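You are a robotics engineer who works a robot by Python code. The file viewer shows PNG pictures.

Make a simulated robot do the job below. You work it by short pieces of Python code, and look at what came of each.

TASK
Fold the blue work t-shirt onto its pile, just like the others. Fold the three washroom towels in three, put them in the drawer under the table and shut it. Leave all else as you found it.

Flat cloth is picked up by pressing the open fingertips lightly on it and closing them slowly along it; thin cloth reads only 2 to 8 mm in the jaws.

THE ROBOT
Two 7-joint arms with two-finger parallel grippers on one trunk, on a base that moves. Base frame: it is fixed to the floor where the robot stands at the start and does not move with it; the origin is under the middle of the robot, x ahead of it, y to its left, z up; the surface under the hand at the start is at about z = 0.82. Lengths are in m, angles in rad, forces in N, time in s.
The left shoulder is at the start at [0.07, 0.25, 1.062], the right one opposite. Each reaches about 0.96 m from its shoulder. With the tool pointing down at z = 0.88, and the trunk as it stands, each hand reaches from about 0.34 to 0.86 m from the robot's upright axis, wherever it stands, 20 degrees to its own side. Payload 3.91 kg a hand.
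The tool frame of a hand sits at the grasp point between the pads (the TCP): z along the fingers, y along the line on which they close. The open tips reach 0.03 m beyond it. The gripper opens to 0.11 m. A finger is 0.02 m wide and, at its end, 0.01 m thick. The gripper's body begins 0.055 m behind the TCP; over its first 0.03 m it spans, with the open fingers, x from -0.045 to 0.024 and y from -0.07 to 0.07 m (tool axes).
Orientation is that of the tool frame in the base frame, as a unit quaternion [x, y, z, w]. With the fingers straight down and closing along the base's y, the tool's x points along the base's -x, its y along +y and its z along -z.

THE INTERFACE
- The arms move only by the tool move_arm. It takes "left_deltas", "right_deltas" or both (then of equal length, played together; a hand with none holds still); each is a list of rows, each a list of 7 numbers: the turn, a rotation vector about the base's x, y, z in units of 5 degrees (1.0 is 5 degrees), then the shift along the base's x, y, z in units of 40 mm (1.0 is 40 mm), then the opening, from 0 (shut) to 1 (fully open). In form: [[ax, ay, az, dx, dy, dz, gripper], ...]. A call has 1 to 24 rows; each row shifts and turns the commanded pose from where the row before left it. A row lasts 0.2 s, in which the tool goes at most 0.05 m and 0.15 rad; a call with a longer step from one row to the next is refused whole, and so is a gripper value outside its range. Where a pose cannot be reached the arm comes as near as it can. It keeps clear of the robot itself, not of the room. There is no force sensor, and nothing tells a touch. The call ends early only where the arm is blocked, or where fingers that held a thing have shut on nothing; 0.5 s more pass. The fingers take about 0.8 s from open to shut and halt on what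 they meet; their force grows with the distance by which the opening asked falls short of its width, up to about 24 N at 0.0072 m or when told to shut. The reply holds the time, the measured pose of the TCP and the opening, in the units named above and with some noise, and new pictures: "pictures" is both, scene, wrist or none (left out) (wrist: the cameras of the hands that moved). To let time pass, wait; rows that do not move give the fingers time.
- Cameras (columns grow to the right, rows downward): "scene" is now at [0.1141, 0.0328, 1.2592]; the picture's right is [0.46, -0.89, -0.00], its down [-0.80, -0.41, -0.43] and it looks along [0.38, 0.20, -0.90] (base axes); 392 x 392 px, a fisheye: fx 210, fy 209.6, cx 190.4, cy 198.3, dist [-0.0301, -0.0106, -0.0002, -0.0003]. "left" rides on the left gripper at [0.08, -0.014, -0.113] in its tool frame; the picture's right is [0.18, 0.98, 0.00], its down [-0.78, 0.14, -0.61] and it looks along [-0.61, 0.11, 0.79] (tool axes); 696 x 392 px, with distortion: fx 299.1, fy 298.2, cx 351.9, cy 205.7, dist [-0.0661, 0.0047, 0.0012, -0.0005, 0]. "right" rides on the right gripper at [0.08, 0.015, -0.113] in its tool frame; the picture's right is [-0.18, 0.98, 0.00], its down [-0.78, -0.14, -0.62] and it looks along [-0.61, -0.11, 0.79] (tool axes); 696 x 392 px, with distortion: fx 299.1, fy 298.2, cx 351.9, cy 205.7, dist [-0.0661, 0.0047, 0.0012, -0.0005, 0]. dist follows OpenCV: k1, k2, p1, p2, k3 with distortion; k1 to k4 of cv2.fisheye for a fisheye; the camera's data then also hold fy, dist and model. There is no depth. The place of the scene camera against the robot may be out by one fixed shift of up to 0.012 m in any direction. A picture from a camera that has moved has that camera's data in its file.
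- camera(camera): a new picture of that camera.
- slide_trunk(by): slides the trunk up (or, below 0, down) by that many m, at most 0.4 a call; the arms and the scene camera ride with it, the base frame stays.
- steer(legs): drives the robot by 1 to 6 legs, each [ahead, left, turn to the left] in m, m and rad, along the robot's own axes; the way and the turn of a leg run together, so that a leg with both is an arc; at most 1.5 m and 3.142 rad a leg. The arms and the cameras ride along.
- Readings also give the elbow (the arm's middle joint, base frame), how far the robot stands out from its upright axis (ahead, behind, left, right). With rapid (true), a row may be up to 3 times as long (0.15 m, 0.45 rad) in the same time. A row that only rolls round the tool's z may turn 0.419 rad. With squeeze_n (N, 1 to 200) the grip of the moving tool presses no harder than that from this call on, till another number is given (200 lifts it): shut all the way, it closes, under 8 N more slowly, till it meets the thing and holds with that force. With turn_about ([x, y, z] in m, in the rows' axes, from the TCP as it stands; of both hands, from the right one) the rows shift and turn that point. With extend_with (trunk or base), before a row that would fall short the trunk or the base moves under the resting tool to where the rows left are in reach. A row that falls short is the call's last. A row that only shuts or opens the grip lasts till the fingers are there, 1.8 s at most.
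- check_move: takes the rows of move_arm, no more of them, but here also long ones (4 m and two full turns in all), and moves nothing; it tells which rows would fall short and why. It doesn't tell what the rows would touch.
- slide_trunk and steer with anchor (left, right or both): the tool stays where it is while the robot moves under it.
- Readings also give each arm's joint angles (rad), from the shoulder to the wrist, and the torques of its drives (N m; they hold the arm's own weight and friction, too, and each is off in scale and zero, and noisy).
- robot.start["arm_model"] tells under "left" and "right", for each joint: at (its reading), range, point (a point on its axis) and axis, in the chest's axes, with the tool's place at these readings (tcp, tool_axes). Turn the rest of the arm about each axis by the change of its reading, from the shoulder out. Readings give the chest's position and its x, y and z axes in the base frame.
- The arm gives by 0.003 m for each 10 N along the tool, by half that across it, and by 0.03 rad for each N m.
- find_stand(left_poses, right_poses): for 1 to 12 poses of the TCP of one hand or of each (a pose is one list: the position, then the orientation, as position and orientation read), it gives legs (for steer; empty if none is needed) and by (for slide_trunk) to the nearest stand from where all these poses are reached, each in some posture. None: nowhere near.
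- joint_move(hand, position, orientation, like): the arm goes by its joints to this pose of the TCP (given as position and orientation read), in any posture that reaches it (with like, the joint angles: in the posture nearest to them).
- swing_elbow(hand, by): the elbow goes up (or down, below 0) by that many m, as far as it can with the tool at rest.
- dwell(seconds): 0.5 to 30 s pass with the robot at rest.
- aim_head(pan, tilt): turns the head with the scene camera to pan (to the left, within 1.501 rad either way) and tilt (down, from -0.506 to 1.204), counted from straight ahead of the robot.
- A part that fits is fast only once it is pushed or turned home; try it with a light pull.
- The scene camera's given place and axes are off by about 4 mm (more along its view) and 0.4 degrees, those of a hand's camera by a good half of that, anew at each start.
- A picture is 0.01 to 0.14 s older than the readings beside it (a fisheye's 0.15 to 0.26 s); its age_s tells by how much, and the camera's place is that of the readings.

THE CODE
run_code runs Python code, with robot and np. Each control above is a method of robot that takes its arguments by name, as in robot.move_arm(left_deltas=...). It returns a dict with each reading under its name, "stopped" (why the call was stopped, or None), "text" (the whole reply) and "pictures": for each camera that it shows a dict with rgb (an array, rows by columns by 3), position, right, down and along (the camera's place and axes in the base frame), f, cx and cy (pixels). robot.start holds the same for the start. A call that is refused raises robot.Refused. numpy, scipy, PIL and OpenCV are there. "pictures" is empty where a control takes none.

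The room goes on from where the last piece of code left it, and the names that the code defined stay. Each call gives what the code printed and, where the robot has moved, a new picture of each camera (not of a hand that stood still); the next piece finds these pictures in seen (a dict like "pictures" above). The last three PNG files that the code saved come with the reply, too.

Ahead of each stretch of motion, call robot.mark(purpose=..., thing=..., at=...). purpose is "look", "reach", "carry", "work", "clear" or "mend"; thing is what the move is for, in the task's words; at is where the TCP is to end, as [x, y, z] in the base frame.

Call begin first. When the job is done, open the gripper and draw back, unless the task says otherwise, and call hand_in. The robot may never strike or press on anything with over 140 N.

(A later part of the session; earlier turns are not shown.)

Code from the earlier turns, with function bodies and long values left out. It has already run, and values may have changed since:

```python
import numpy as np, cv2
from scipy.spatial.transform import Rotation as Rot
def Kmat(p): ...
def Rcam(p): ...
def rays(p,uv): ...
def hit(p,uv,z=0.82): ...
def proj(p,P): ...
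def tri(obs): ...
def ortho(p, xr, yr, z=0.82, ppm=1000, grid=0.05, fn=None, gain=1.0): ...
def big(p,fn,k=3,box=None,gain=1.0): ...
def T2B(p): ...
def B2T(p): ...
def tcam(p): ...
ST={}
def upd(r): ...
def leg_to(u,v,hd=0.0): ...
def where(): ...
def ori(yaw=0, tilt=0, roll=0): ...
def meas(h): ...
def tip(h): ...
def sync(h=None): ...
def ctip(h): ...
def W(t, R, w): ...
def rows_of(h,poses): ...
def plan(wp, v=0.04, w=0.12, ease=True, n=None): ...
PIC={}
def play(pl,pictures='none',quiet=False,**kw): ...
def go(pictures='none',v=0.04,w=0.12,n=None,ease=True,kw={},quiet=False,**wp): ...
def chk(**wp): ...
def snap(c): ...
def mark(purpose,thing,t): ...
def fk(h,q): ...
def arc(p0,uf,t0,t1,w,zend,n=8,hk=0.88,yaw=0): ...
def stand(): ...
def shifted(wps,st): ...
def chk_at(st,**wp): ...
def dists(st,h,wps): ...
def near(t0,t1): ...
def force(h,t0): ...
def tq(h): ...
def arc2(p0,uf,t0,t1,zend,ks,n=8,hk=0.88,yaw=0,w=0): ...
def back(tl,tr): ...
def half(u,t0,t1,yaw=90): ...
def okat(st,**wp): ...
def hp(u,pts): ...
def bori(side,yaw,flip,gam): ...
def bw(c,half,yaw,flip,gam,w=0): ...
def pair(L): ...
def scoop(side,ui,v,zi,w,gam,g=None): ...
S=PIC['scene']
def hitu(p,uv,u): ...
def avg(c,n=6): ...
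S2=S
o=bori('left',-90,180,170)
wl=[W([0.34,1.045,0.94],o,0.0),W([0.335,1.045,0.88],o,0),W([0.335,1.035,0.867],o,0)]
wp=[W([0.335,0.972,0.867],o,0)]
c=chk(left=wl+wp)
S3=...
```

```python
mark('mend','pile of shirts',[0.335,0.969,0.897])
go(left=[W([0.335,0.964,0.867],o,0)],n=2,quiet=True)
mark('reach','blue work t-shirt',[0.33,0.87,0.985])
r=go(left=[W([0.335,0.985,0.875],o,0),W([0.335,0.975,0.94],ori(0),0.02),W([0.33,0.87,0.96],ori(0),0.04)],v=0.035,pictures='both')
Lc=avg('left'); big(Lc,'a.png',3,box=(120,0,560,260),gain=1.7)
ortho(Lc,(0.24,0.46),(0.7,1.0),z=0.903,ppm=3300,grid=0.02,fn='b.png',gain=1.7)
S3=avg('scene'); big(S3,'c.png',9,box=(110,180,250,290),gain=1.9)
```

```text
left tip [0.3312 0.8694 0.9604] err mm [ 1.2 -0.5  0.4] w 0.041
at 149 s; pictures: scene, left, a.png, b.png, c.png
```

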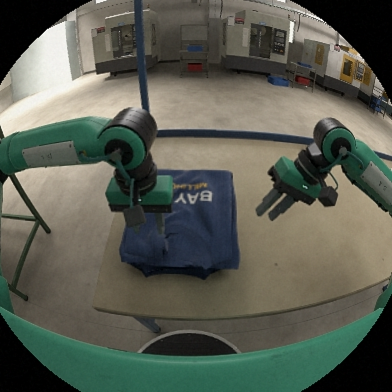

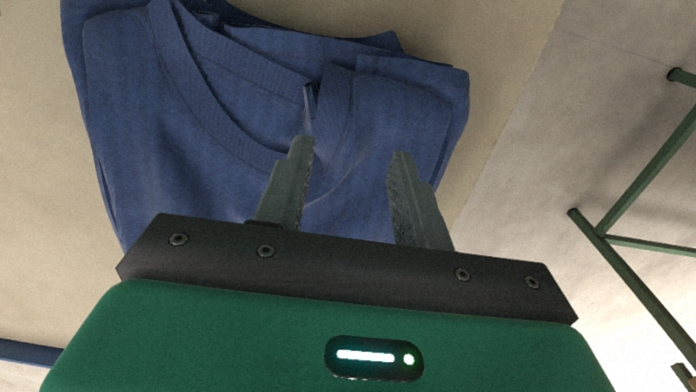

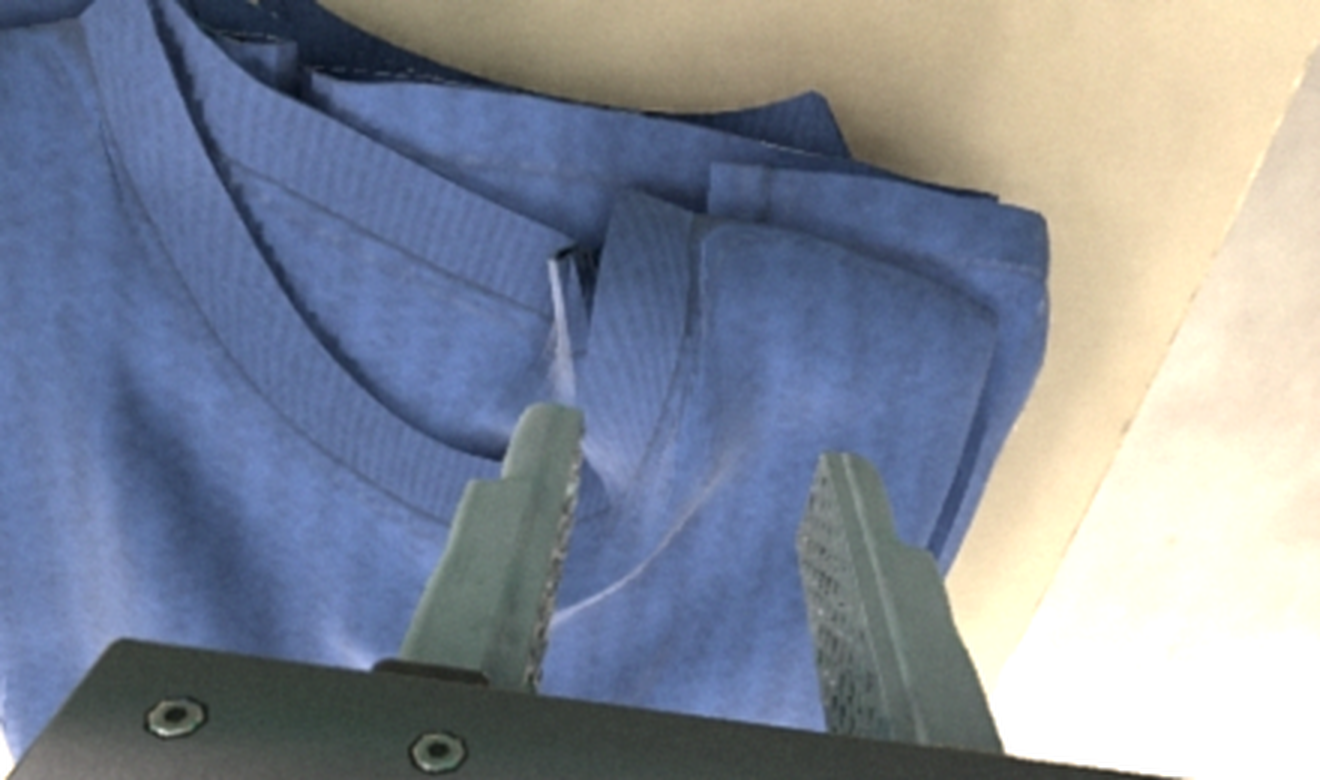

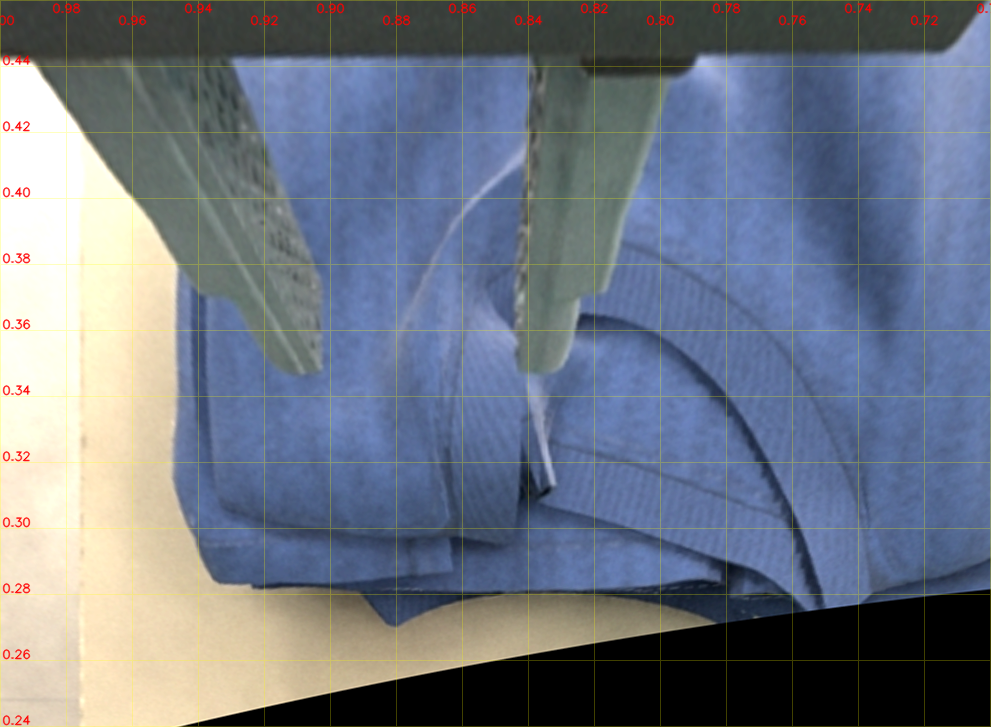

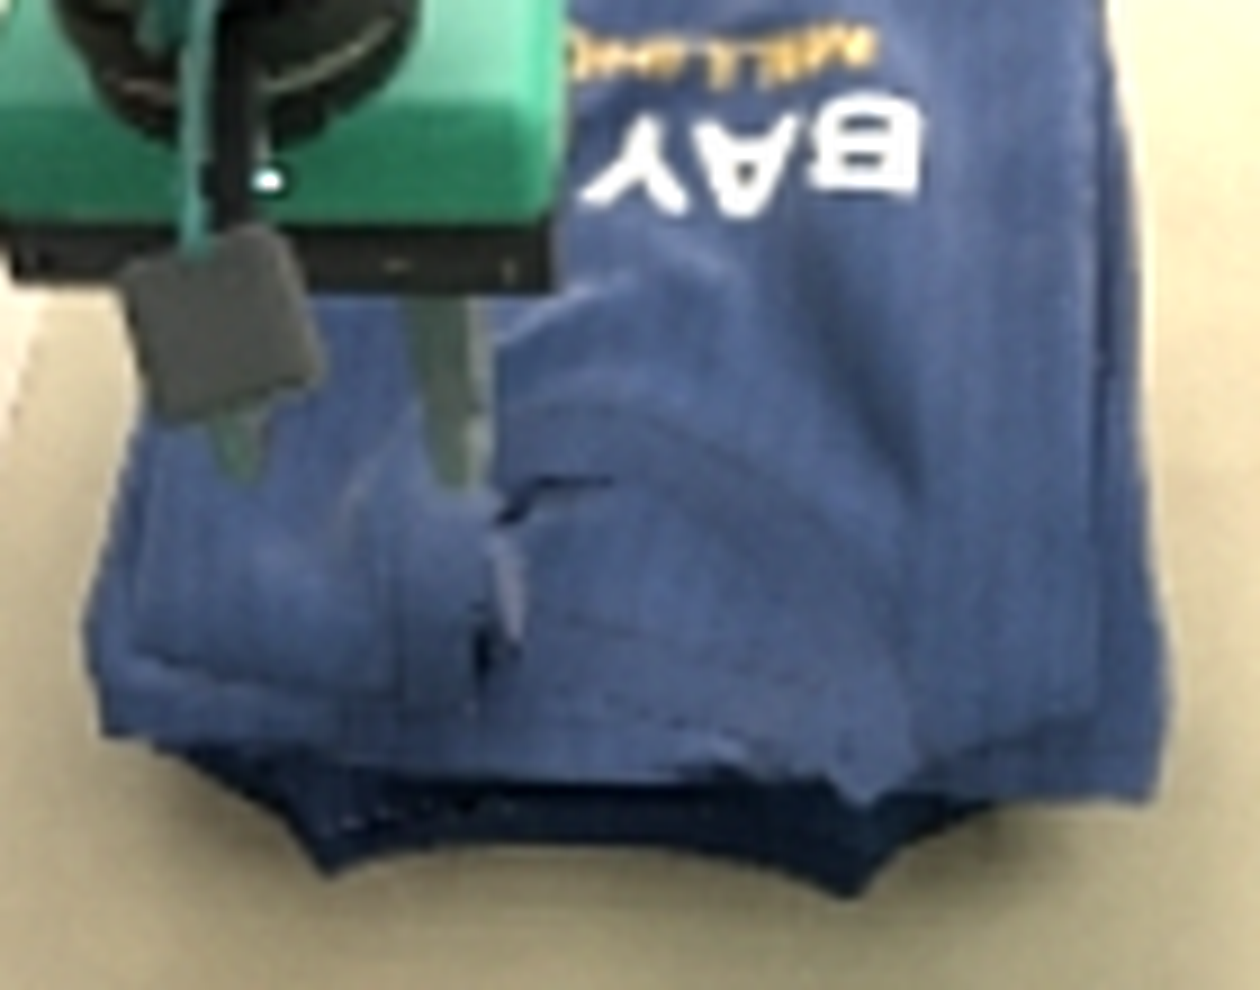

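```python
mark('work','blue work t-shirt',[0.293,0.895,0.932])
go(left=[W([0.322,0.862,0.925],ori(0),0.0),W([0.32,0.863,0.903],ori(0),0)],v=0.02,quiet=True)
go(left=[W([0.296,0.893,0.902],ori(0),0)],v=0.012)
mark('clear','blue work t-shirt',[0.34,1.0,1.06])
r=go(left=[W([0.297,0.897,0.94],ori(0),0.01),W([0.34,0.99,1.03],ori(0),0.04)],pictures='both')
Lc=avg('left'); ortho(Lc,(0.22,0.68),(0.6,1.02),z=0.903,ppm=2200,grid=0.02,fn='b.png',gain=1.6)
S3=avg('scene'); big(S3,'c.png',7,box=(100,140,260,300),gain=1.7)
```

```text
left tip [0.2962 0.8924 0.9024] err mm [ 0.3 -0.4  0.4] w 0.0
left tip [0.3401 0.9901 1.03  ] err mm [ 0.3  0.1 -0. ] w 0.04
at 154 s; pictures: scene, left, b.png, c.png
```

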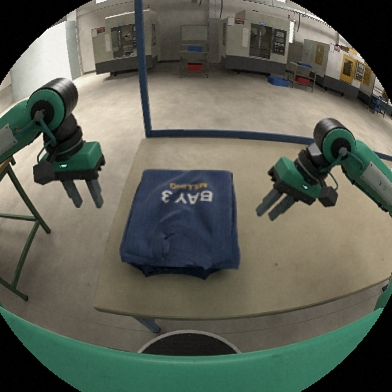

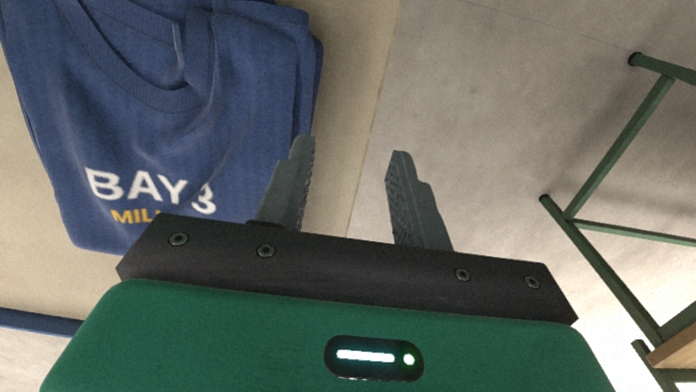

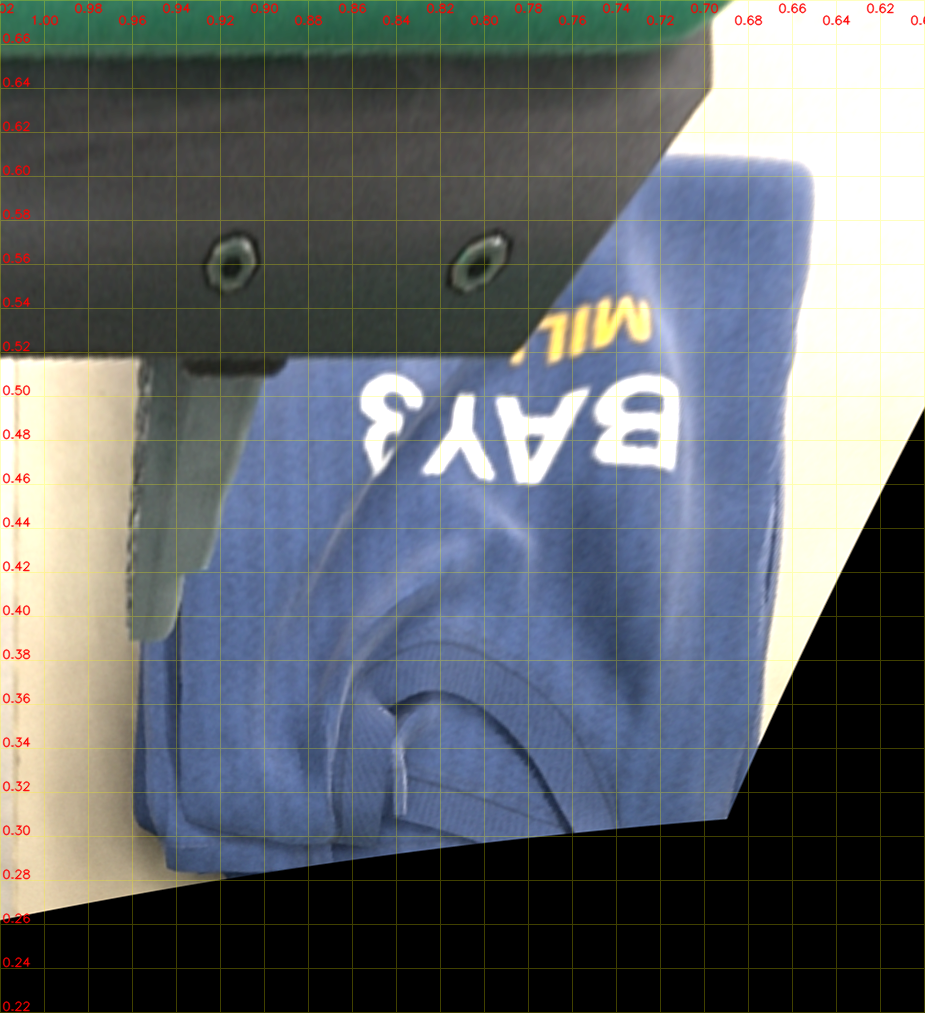

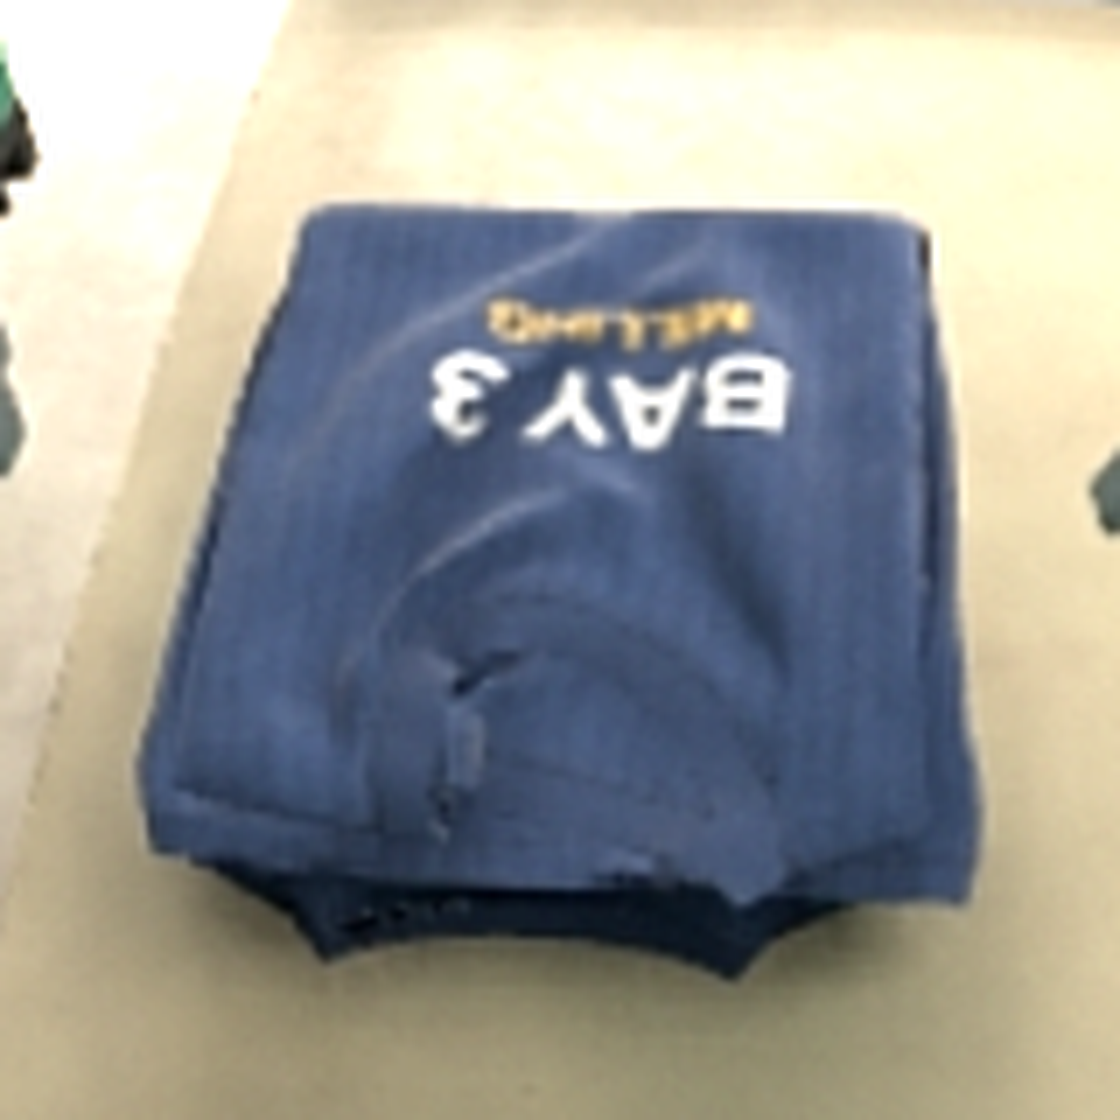

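```python
mark('reach','washroom towels',[0.25,-0.55,1.13])
r=upd(robot.slide_trunk(by=0.12))
r=upd(robot.steer(legs=[leg_to(-0.2,-0.40,0.0)])); sync(); where()
T0=avg('scene'); TL0=avg('left',3); TR0=avg('right',3)
big(T0,'a.png',3,gain=1.1)
ortho(T0,(0.1,1.0),(-1.0,-0.1),z=0.835,ppm=1200,fn='b.png',gain=1.2)
```

```text
base T [-0.198 -0.415] 0.007 chest z 1.2207 t 163.0
left [ 0.2098 -0.2123  1.1803] w 0.04 z [-0.  0. -1.] y [-0.  1.  0.] q [ 1.84  0.9  -1.4   2.24 -1.2   1.76 -1.76] elb [0.12 0.14 1.29]
right [ 0.2284 -0.593   1.1264] w 0.0267 z [-0.    0.43 -0.91] y [0.01 0.91 0.43] q [ 1.4   1.04 -1.12  2.26 -1.3   1.44 -1.9 ] elb [ 0.09 -1.    1.19]
at 163 s; pictures: scene, right, left, a.png, b.png
```

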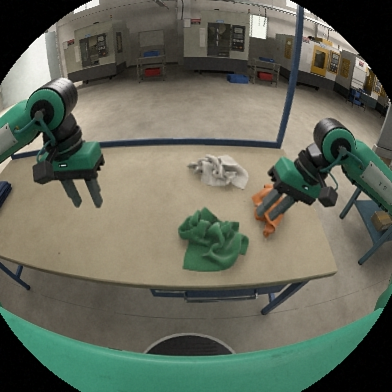

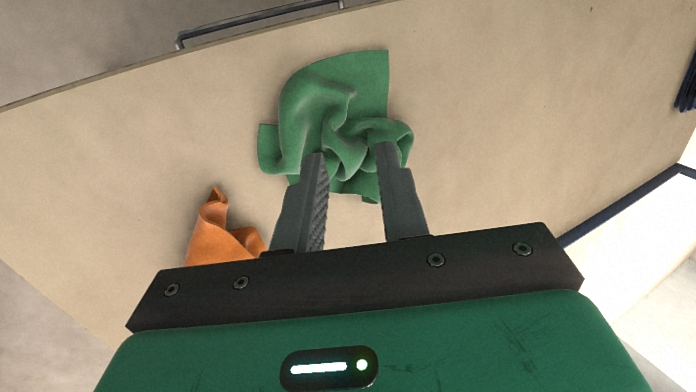

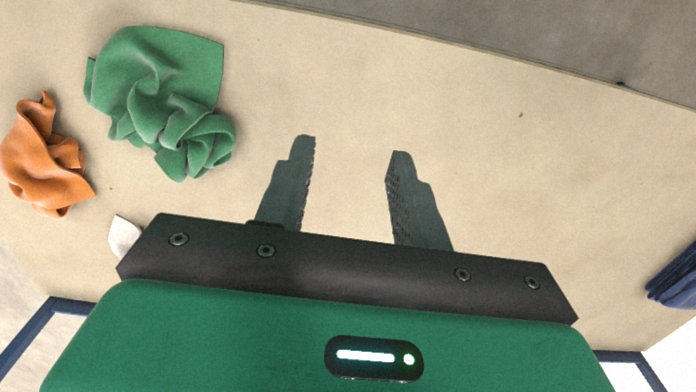

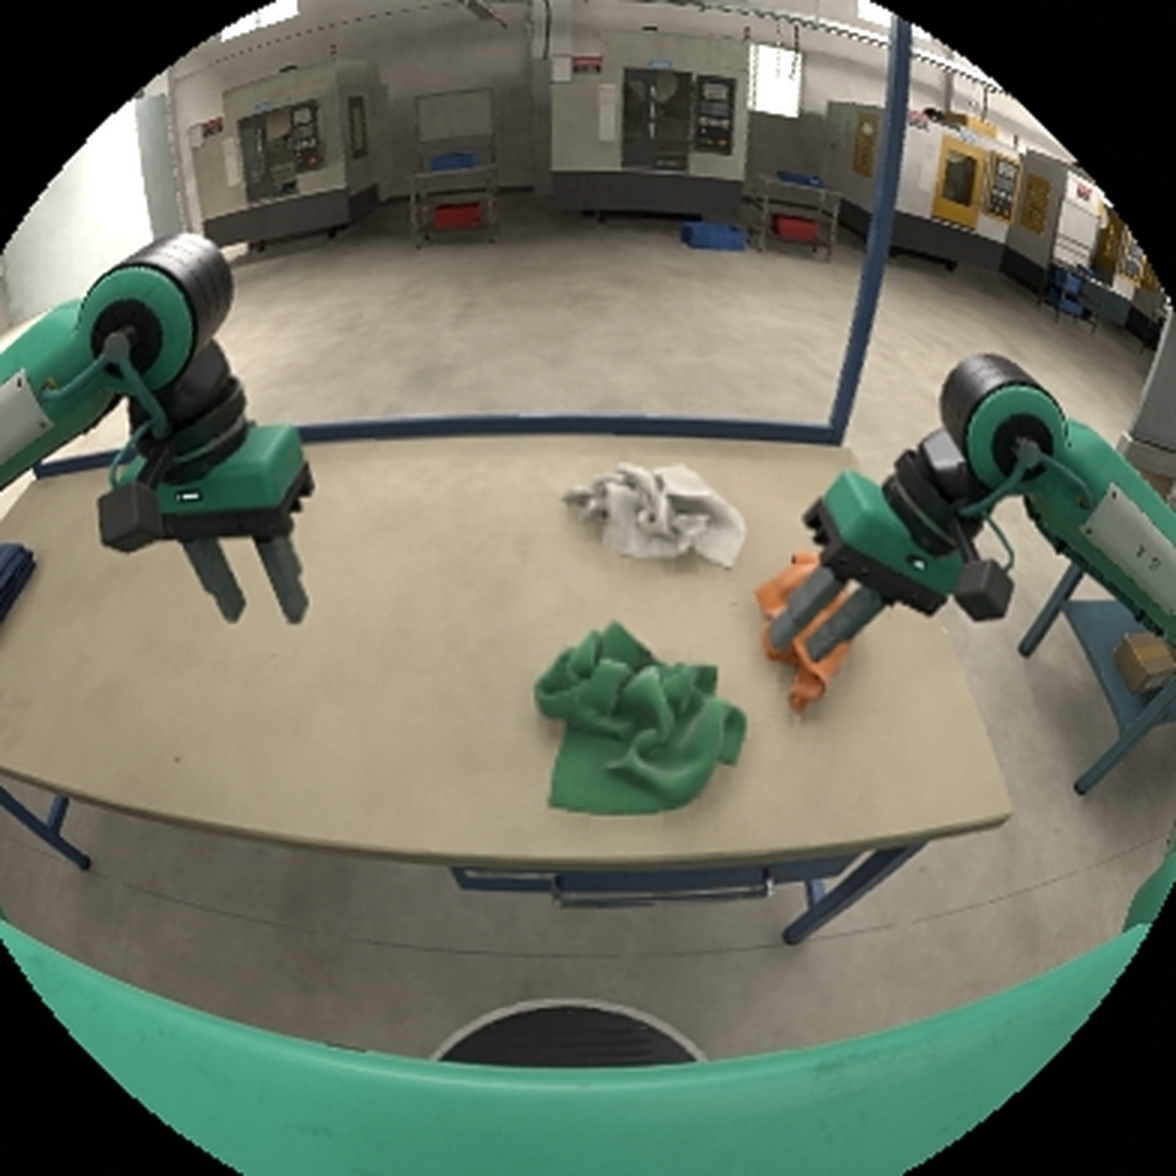

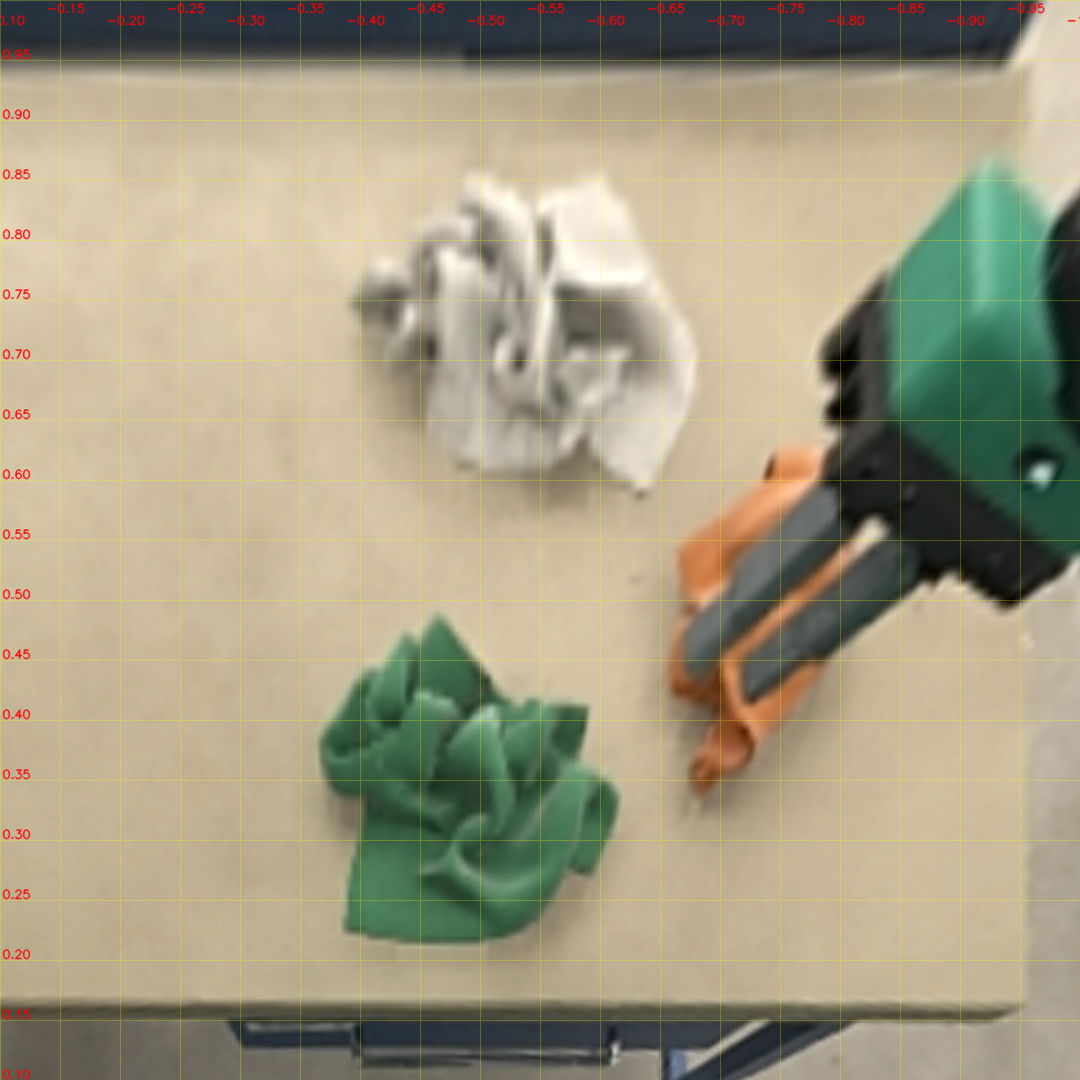

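```python
big(TL0,'a.png',5,box=(0,10,260,230),gain=1.2)
big(TR0,'b.png',5,box=(170,30,430,270),gain=1.4)
big(T0,'c.png',8,box=(165,140,310,285),gain=1.3)
```

```text
at 163 s; pictures: a.png, b.png, c.png
```

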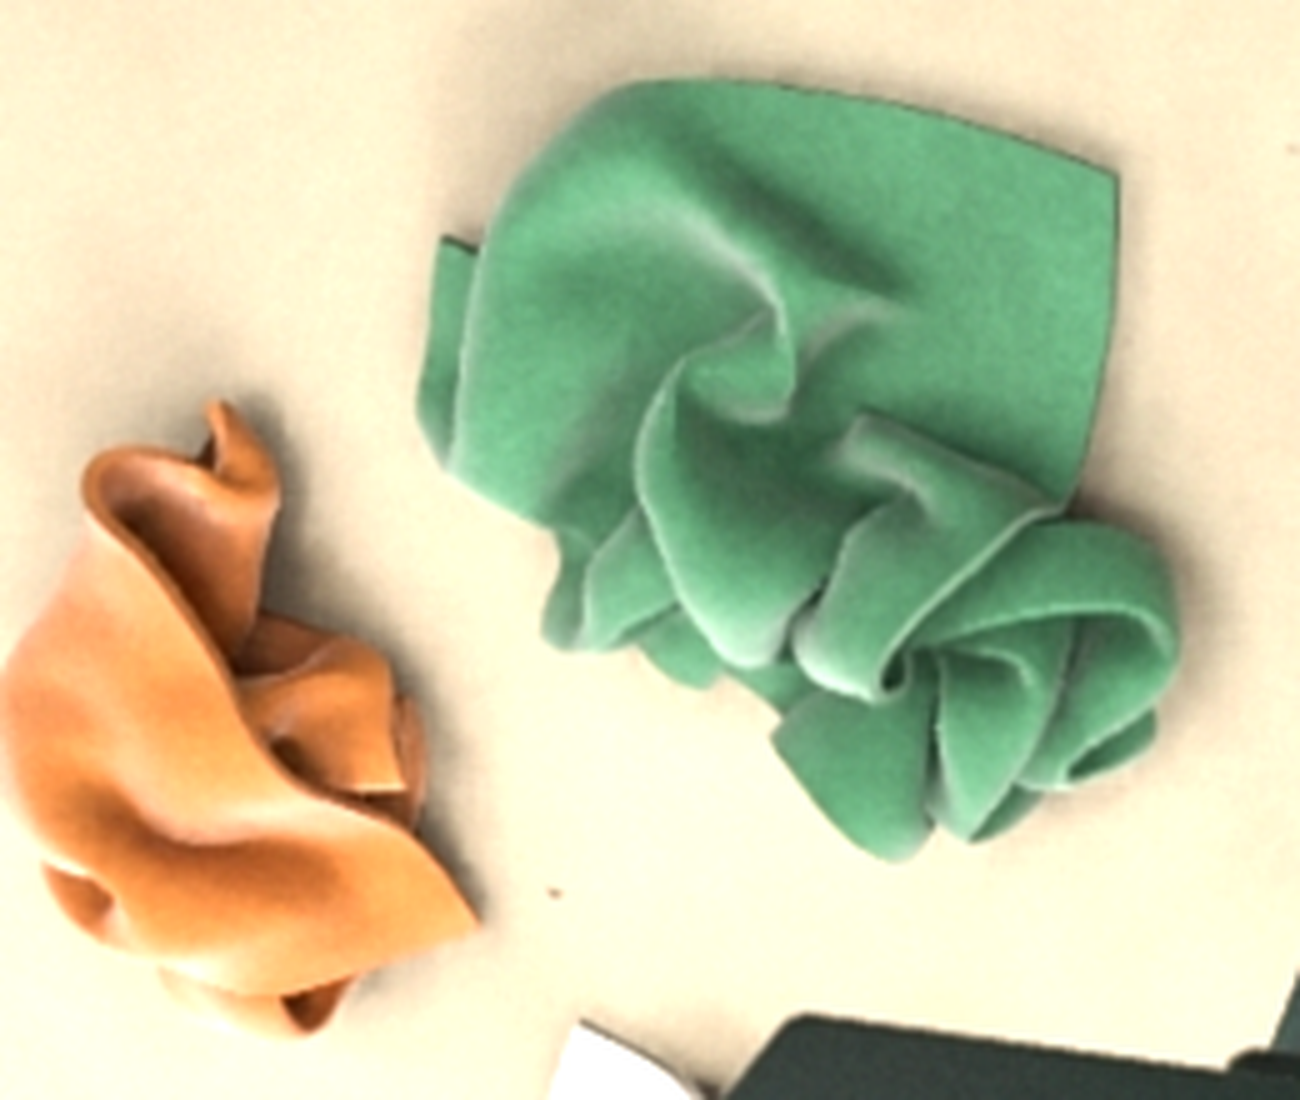

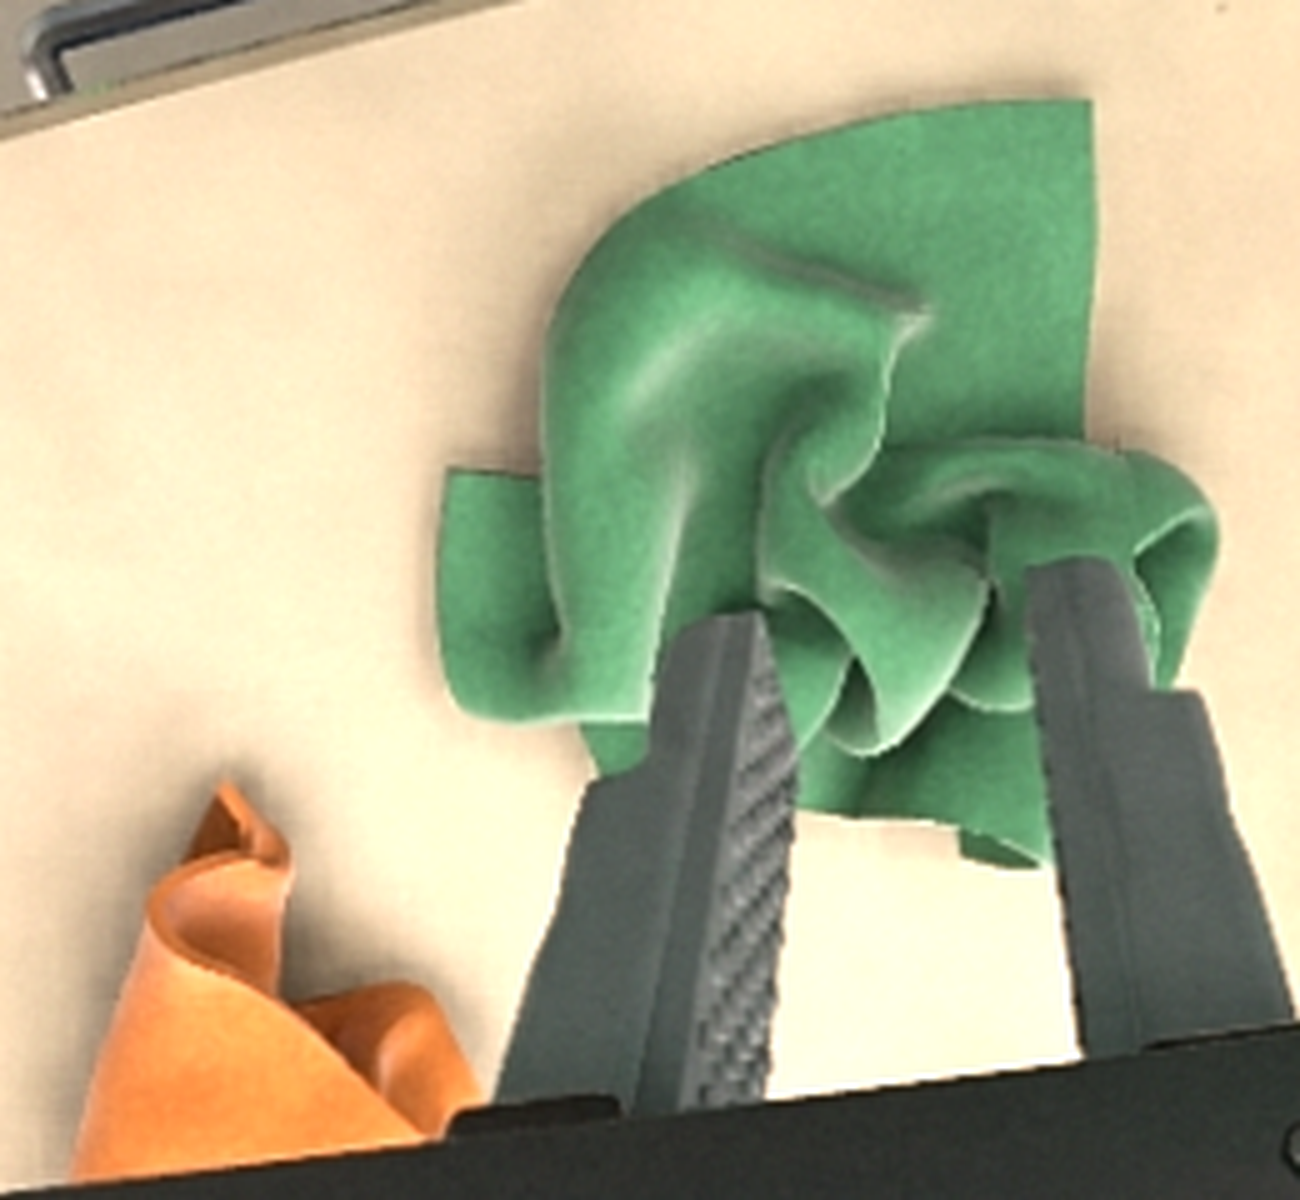

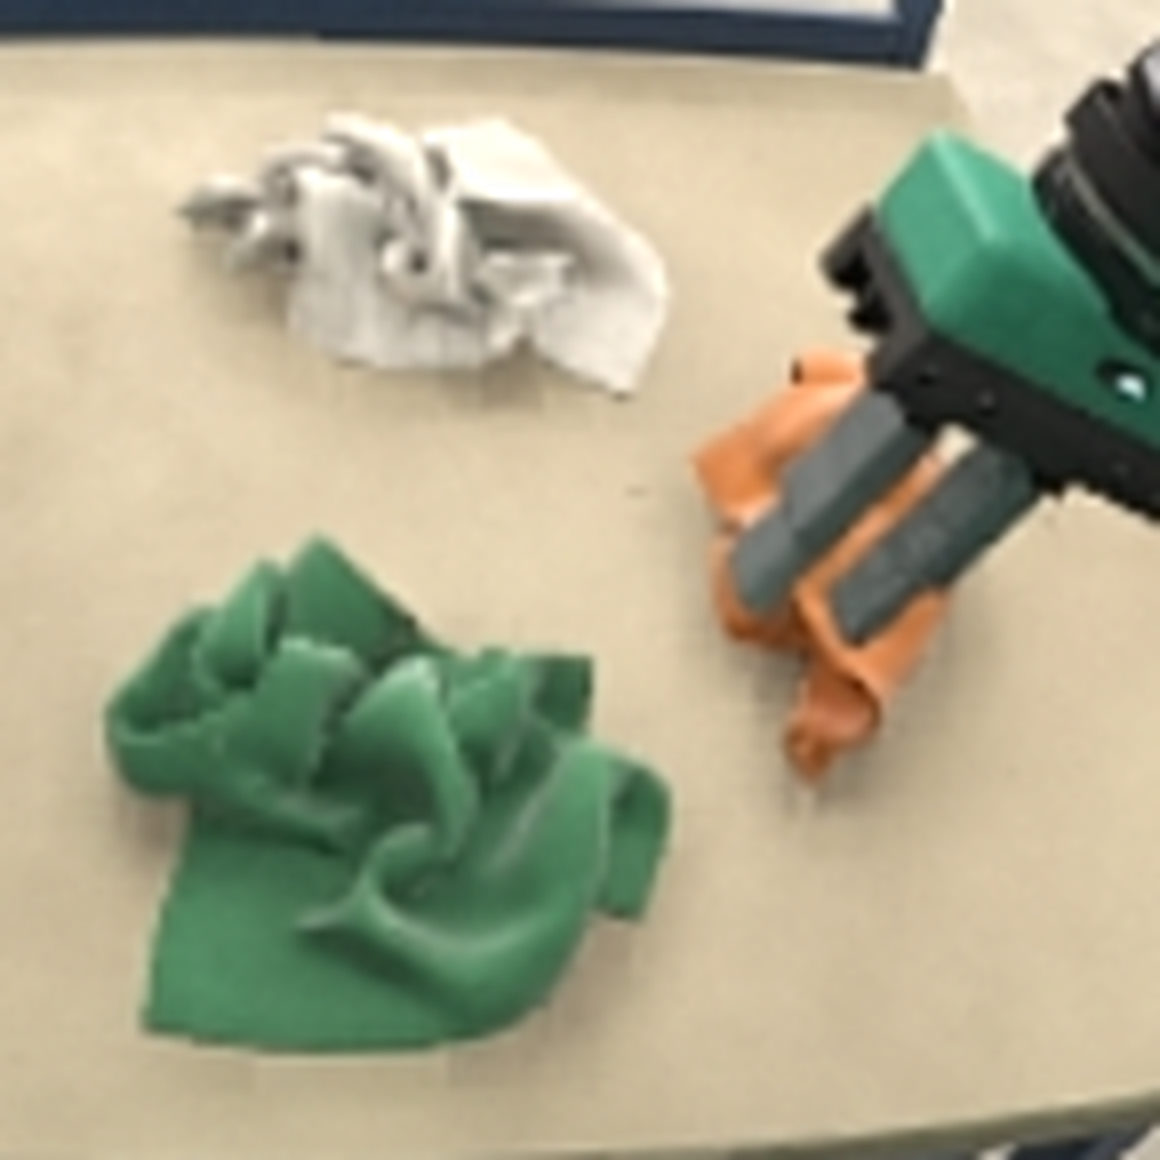

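```python
def px(box,k,x,y): return (box[0]+x/k-0.5+0.5/k, box[1]+y/k-0.5+0.5/k)
bl=(0,10); br=(170,30)
print('A',tri([(TL0,px(bl,5,1117,178)),(TR0,px(br,5,1090,100))]))
print('B',tri([(TL0,px(bl,5,443,238)),(TR0,px(br,5,447,467))]))
print('B edge far',tri([(TL0,px(bl,5,420,410)),(TR0,px(br,5,440,660))]))
print('dimple',tri([(TL0,px(bl,5,890,310)),(TR0,px(br,5,925,318))]))
print('orange tip',tri([(TL0,px(bl,5,220,402)),(TR0,px(br,5,226,783))]))
ortho(TR0,(0.18,0.5),(-0.68,-0.33),z=0.827,ppm=3000,grid=0.02,fn='a.png',gain=1.3)
ortho(TL0,(0.18,0.5),(-0.68,-0.33),z=0.827,ppm=3000,grid=0.02,fn='b.png',gain=1.1)
for h in('left','right'):
    J=fk(h,ST[h+'_joint angles'])[2]; print(h,'axis7',J[3:,6].round(2))
```

```text
A (array([ 0.23611393, -0.39683341,  0.82466034]), [0.0024467002265821654, 0.002446700226582085])
B (array([ 0.27878053, -0.60319068,  0.82762211]), [0.0008608791246105918, 0.0008608791246104808])
B edge far (array([ 0.33115427, -0.62452124,  0.83068917]), [0.00140182327417089, 0.0014018232741709416])
dimple (array([ 0.27958317, -0.46322451,  0.83480399]), [0.0011231051979878808, 0.001123105197987792])
orange tip (array([ 0.33793367, -0.69053838,  0.83531177]), [0.0009989543317582845, 0.0009989543317581804])
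left axis7 [-0. -0.  1.]
right axis7 [ 0.01  0.43 -0.9 ]
at 163 s; pictures: a.png, b.png
```

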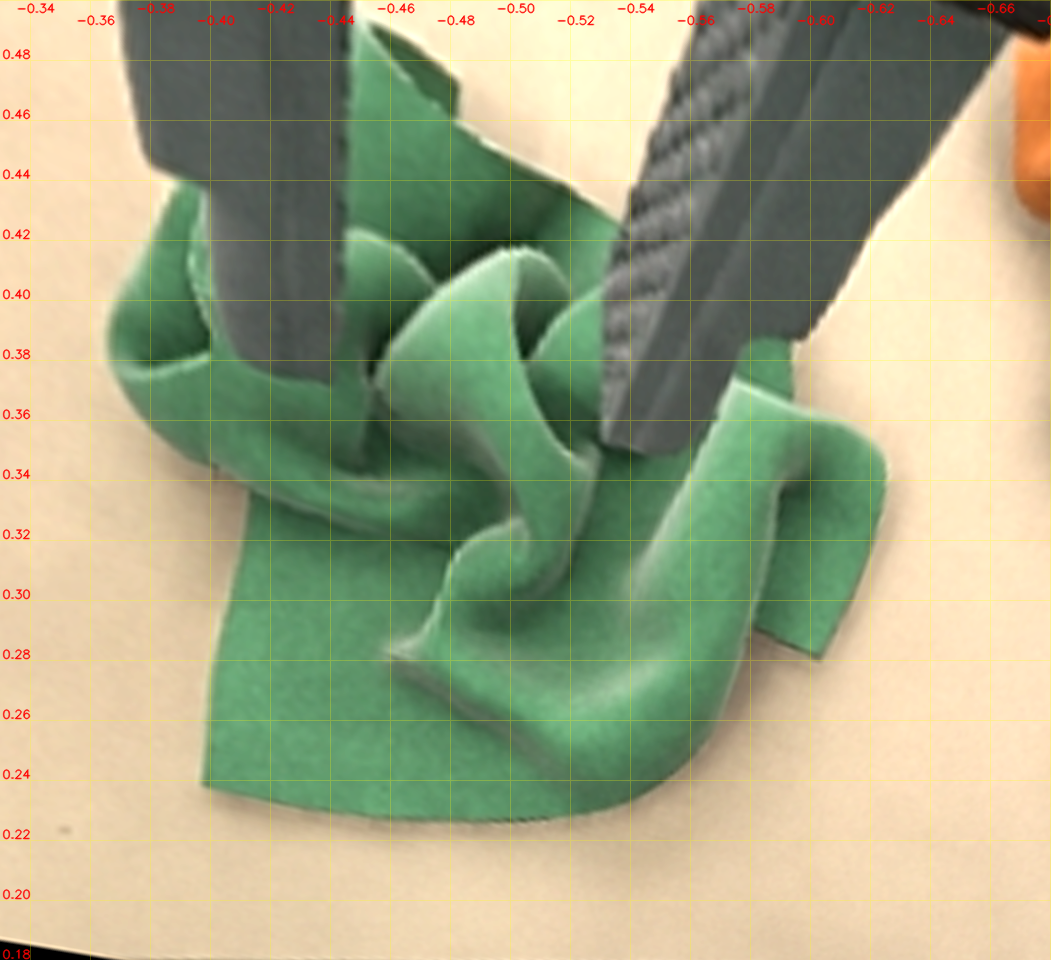

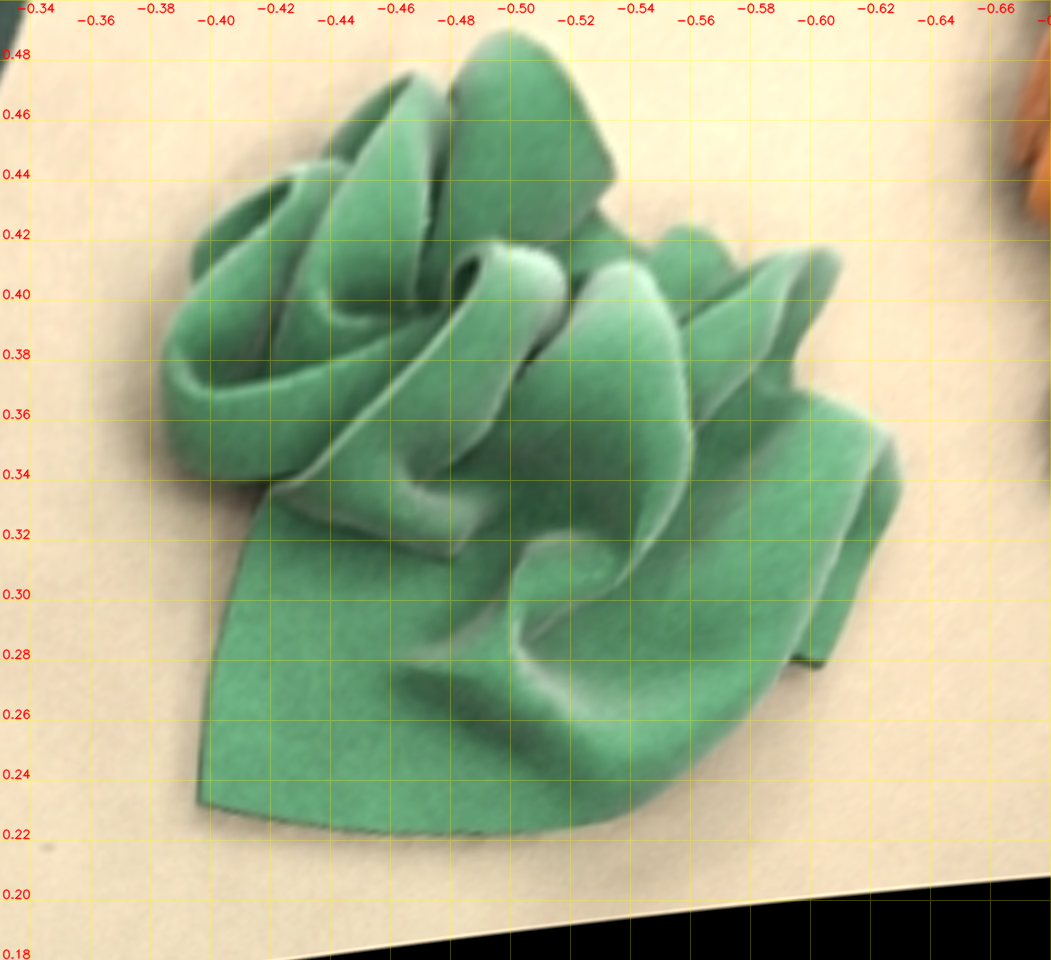

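```python
h6=r'''
def sc(E,yaw,sgn,zi,w,roll,depth=0.027,tilt=0,g=None):
    # edge point E(u,v); inward direction = sgn*tool y; inner finger's face at depth inside the edge, its tip at height zi
    R=ori(yaw,tilt,sgn*roll); y=R.apply([0,1,0])*sgn
    d=Rot.from_euler('z',yaw,degrees=True).apply([0,sgn,0])
    inner=np.array([E[0],E[1],zi])+d*depth
    return W(inner-y*w/2,R,w if g is None else g)
def scoop_rows(E,yaw,sgn,zi,dz=0.004,w0=0.042,depth=0.027,tilt=0,wend=0.006,rmax=16):
    ws=list(np.linspace(w0,wend,7))
    out=[]
    for i,w in enumerate(ws[1:]):
        out.append(sc(E,yaw,sgn,zi,w,min(rmax,np.degrees(np.arcsin(min(1,dz/(w+0.01))))),depth,tilt,g=(0 if i==len(ws)-2 else None)))
    return out+[out[-1]]
def roll0(dz=0.004,w0=0.042): return np.degrees(np.arcsin(dz/(w0+0.01)))
'''
open('/workdir/h6.py','w').write(h6); exec(h6)
EA=(0.231,-0.417)
wl=[W([0.24,-0.37,0.98],ori(50),0.042),sc(EA,80,-1,0.865,0.042,roll0())]
wr=[W([0.27,-0.66,1.06],ori(-45,0,10),0.042),W([0.30,-0.70,1.0],ori(-90),0.042)]
c=chk(left=wl,right=wr)
if 'every row' in c['text']:
    mark('reach','green washroom towel',[0.237,-0.418,0.893])
    r=go(left=wl,right=wr,v=0.045,w=0.14,pictures='wrist'); where()
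    ortho(PIC['left'],(0.16,0.36),(-0.52,-0.32),z=0.826,ppm=3600,grid=0.02,fn='a.png',gain=1.2)
```

```text
every row is in reach
left tip [ 0.2369 -0.4181  0.8628] err mm [ 0.  -0.2 -0.6] w 0.043
right tip [ 0.3004 -0.6994  1.0005] err mm [0.3 0.6 0.5] w 0.0427
base T [-0.198 -0.415] 0.007 chest z 1.2209 t 166.7
left [ 0.2347 -0.4179  0.8927] w 0.043 z [ 0.07 -0.01 -1.  ] y [-0.98  0.18 -0.08] q [ 1.42  0.32 -1.8   2.   -1.9   1.38 -0.02] elb [ 0.25 -0.05  1.16]
right [ 0.3003 -0.6994  1.0305] w 0.0427 z [ 0. -0. -1.] y [1. 0. 0.] q [ 1.39  1.05 -1.34  2.07 -1.62  1.67 -0.56] elb [ 0.08 -1.    1.19]
at 167 s; pictures: scene, right, left, a.png
```

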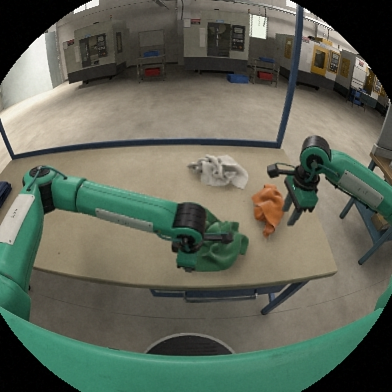

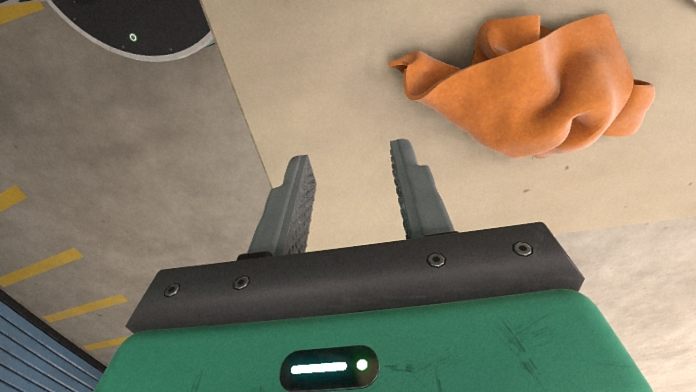

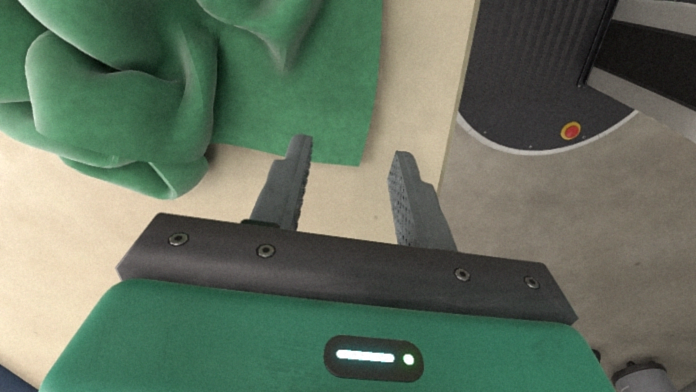

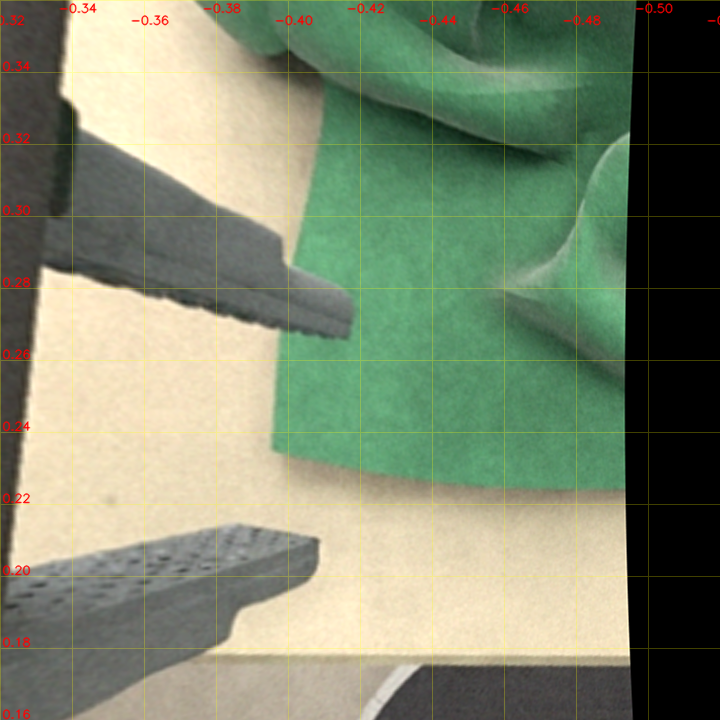

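```python
EA=(0.2315,-0.413)
mark('reach','green washroom towel',[0.237,-0.415,0.853])
go(left=[sc(EA,80,-1,0.835,0.042,roll0(),0.029),sc(EA,80,-1,0.823,0.042,roll0(),0.029)],v=0.015)
mark('work','green washroom towel',[0.25,-0.417,0.853])
r=play({'left':scoop_rows(EA,80,-1,0.823,depth=0.029)},'wrist')
big(PIC['left'],'a.png',4,box=(200,30,500,250),gain=1.3)
```

```text
left tip [ 0.2395 -0.4146  0.825 ] err mm [ 0.1 -0.4  3.6] w 0.0428
left tip [ 0.2535 -0.4175  0.8259] err mm [-3.4 -0.1  3.7] w 0.0048
at 170 s; pictures: scene, left, a.png
```

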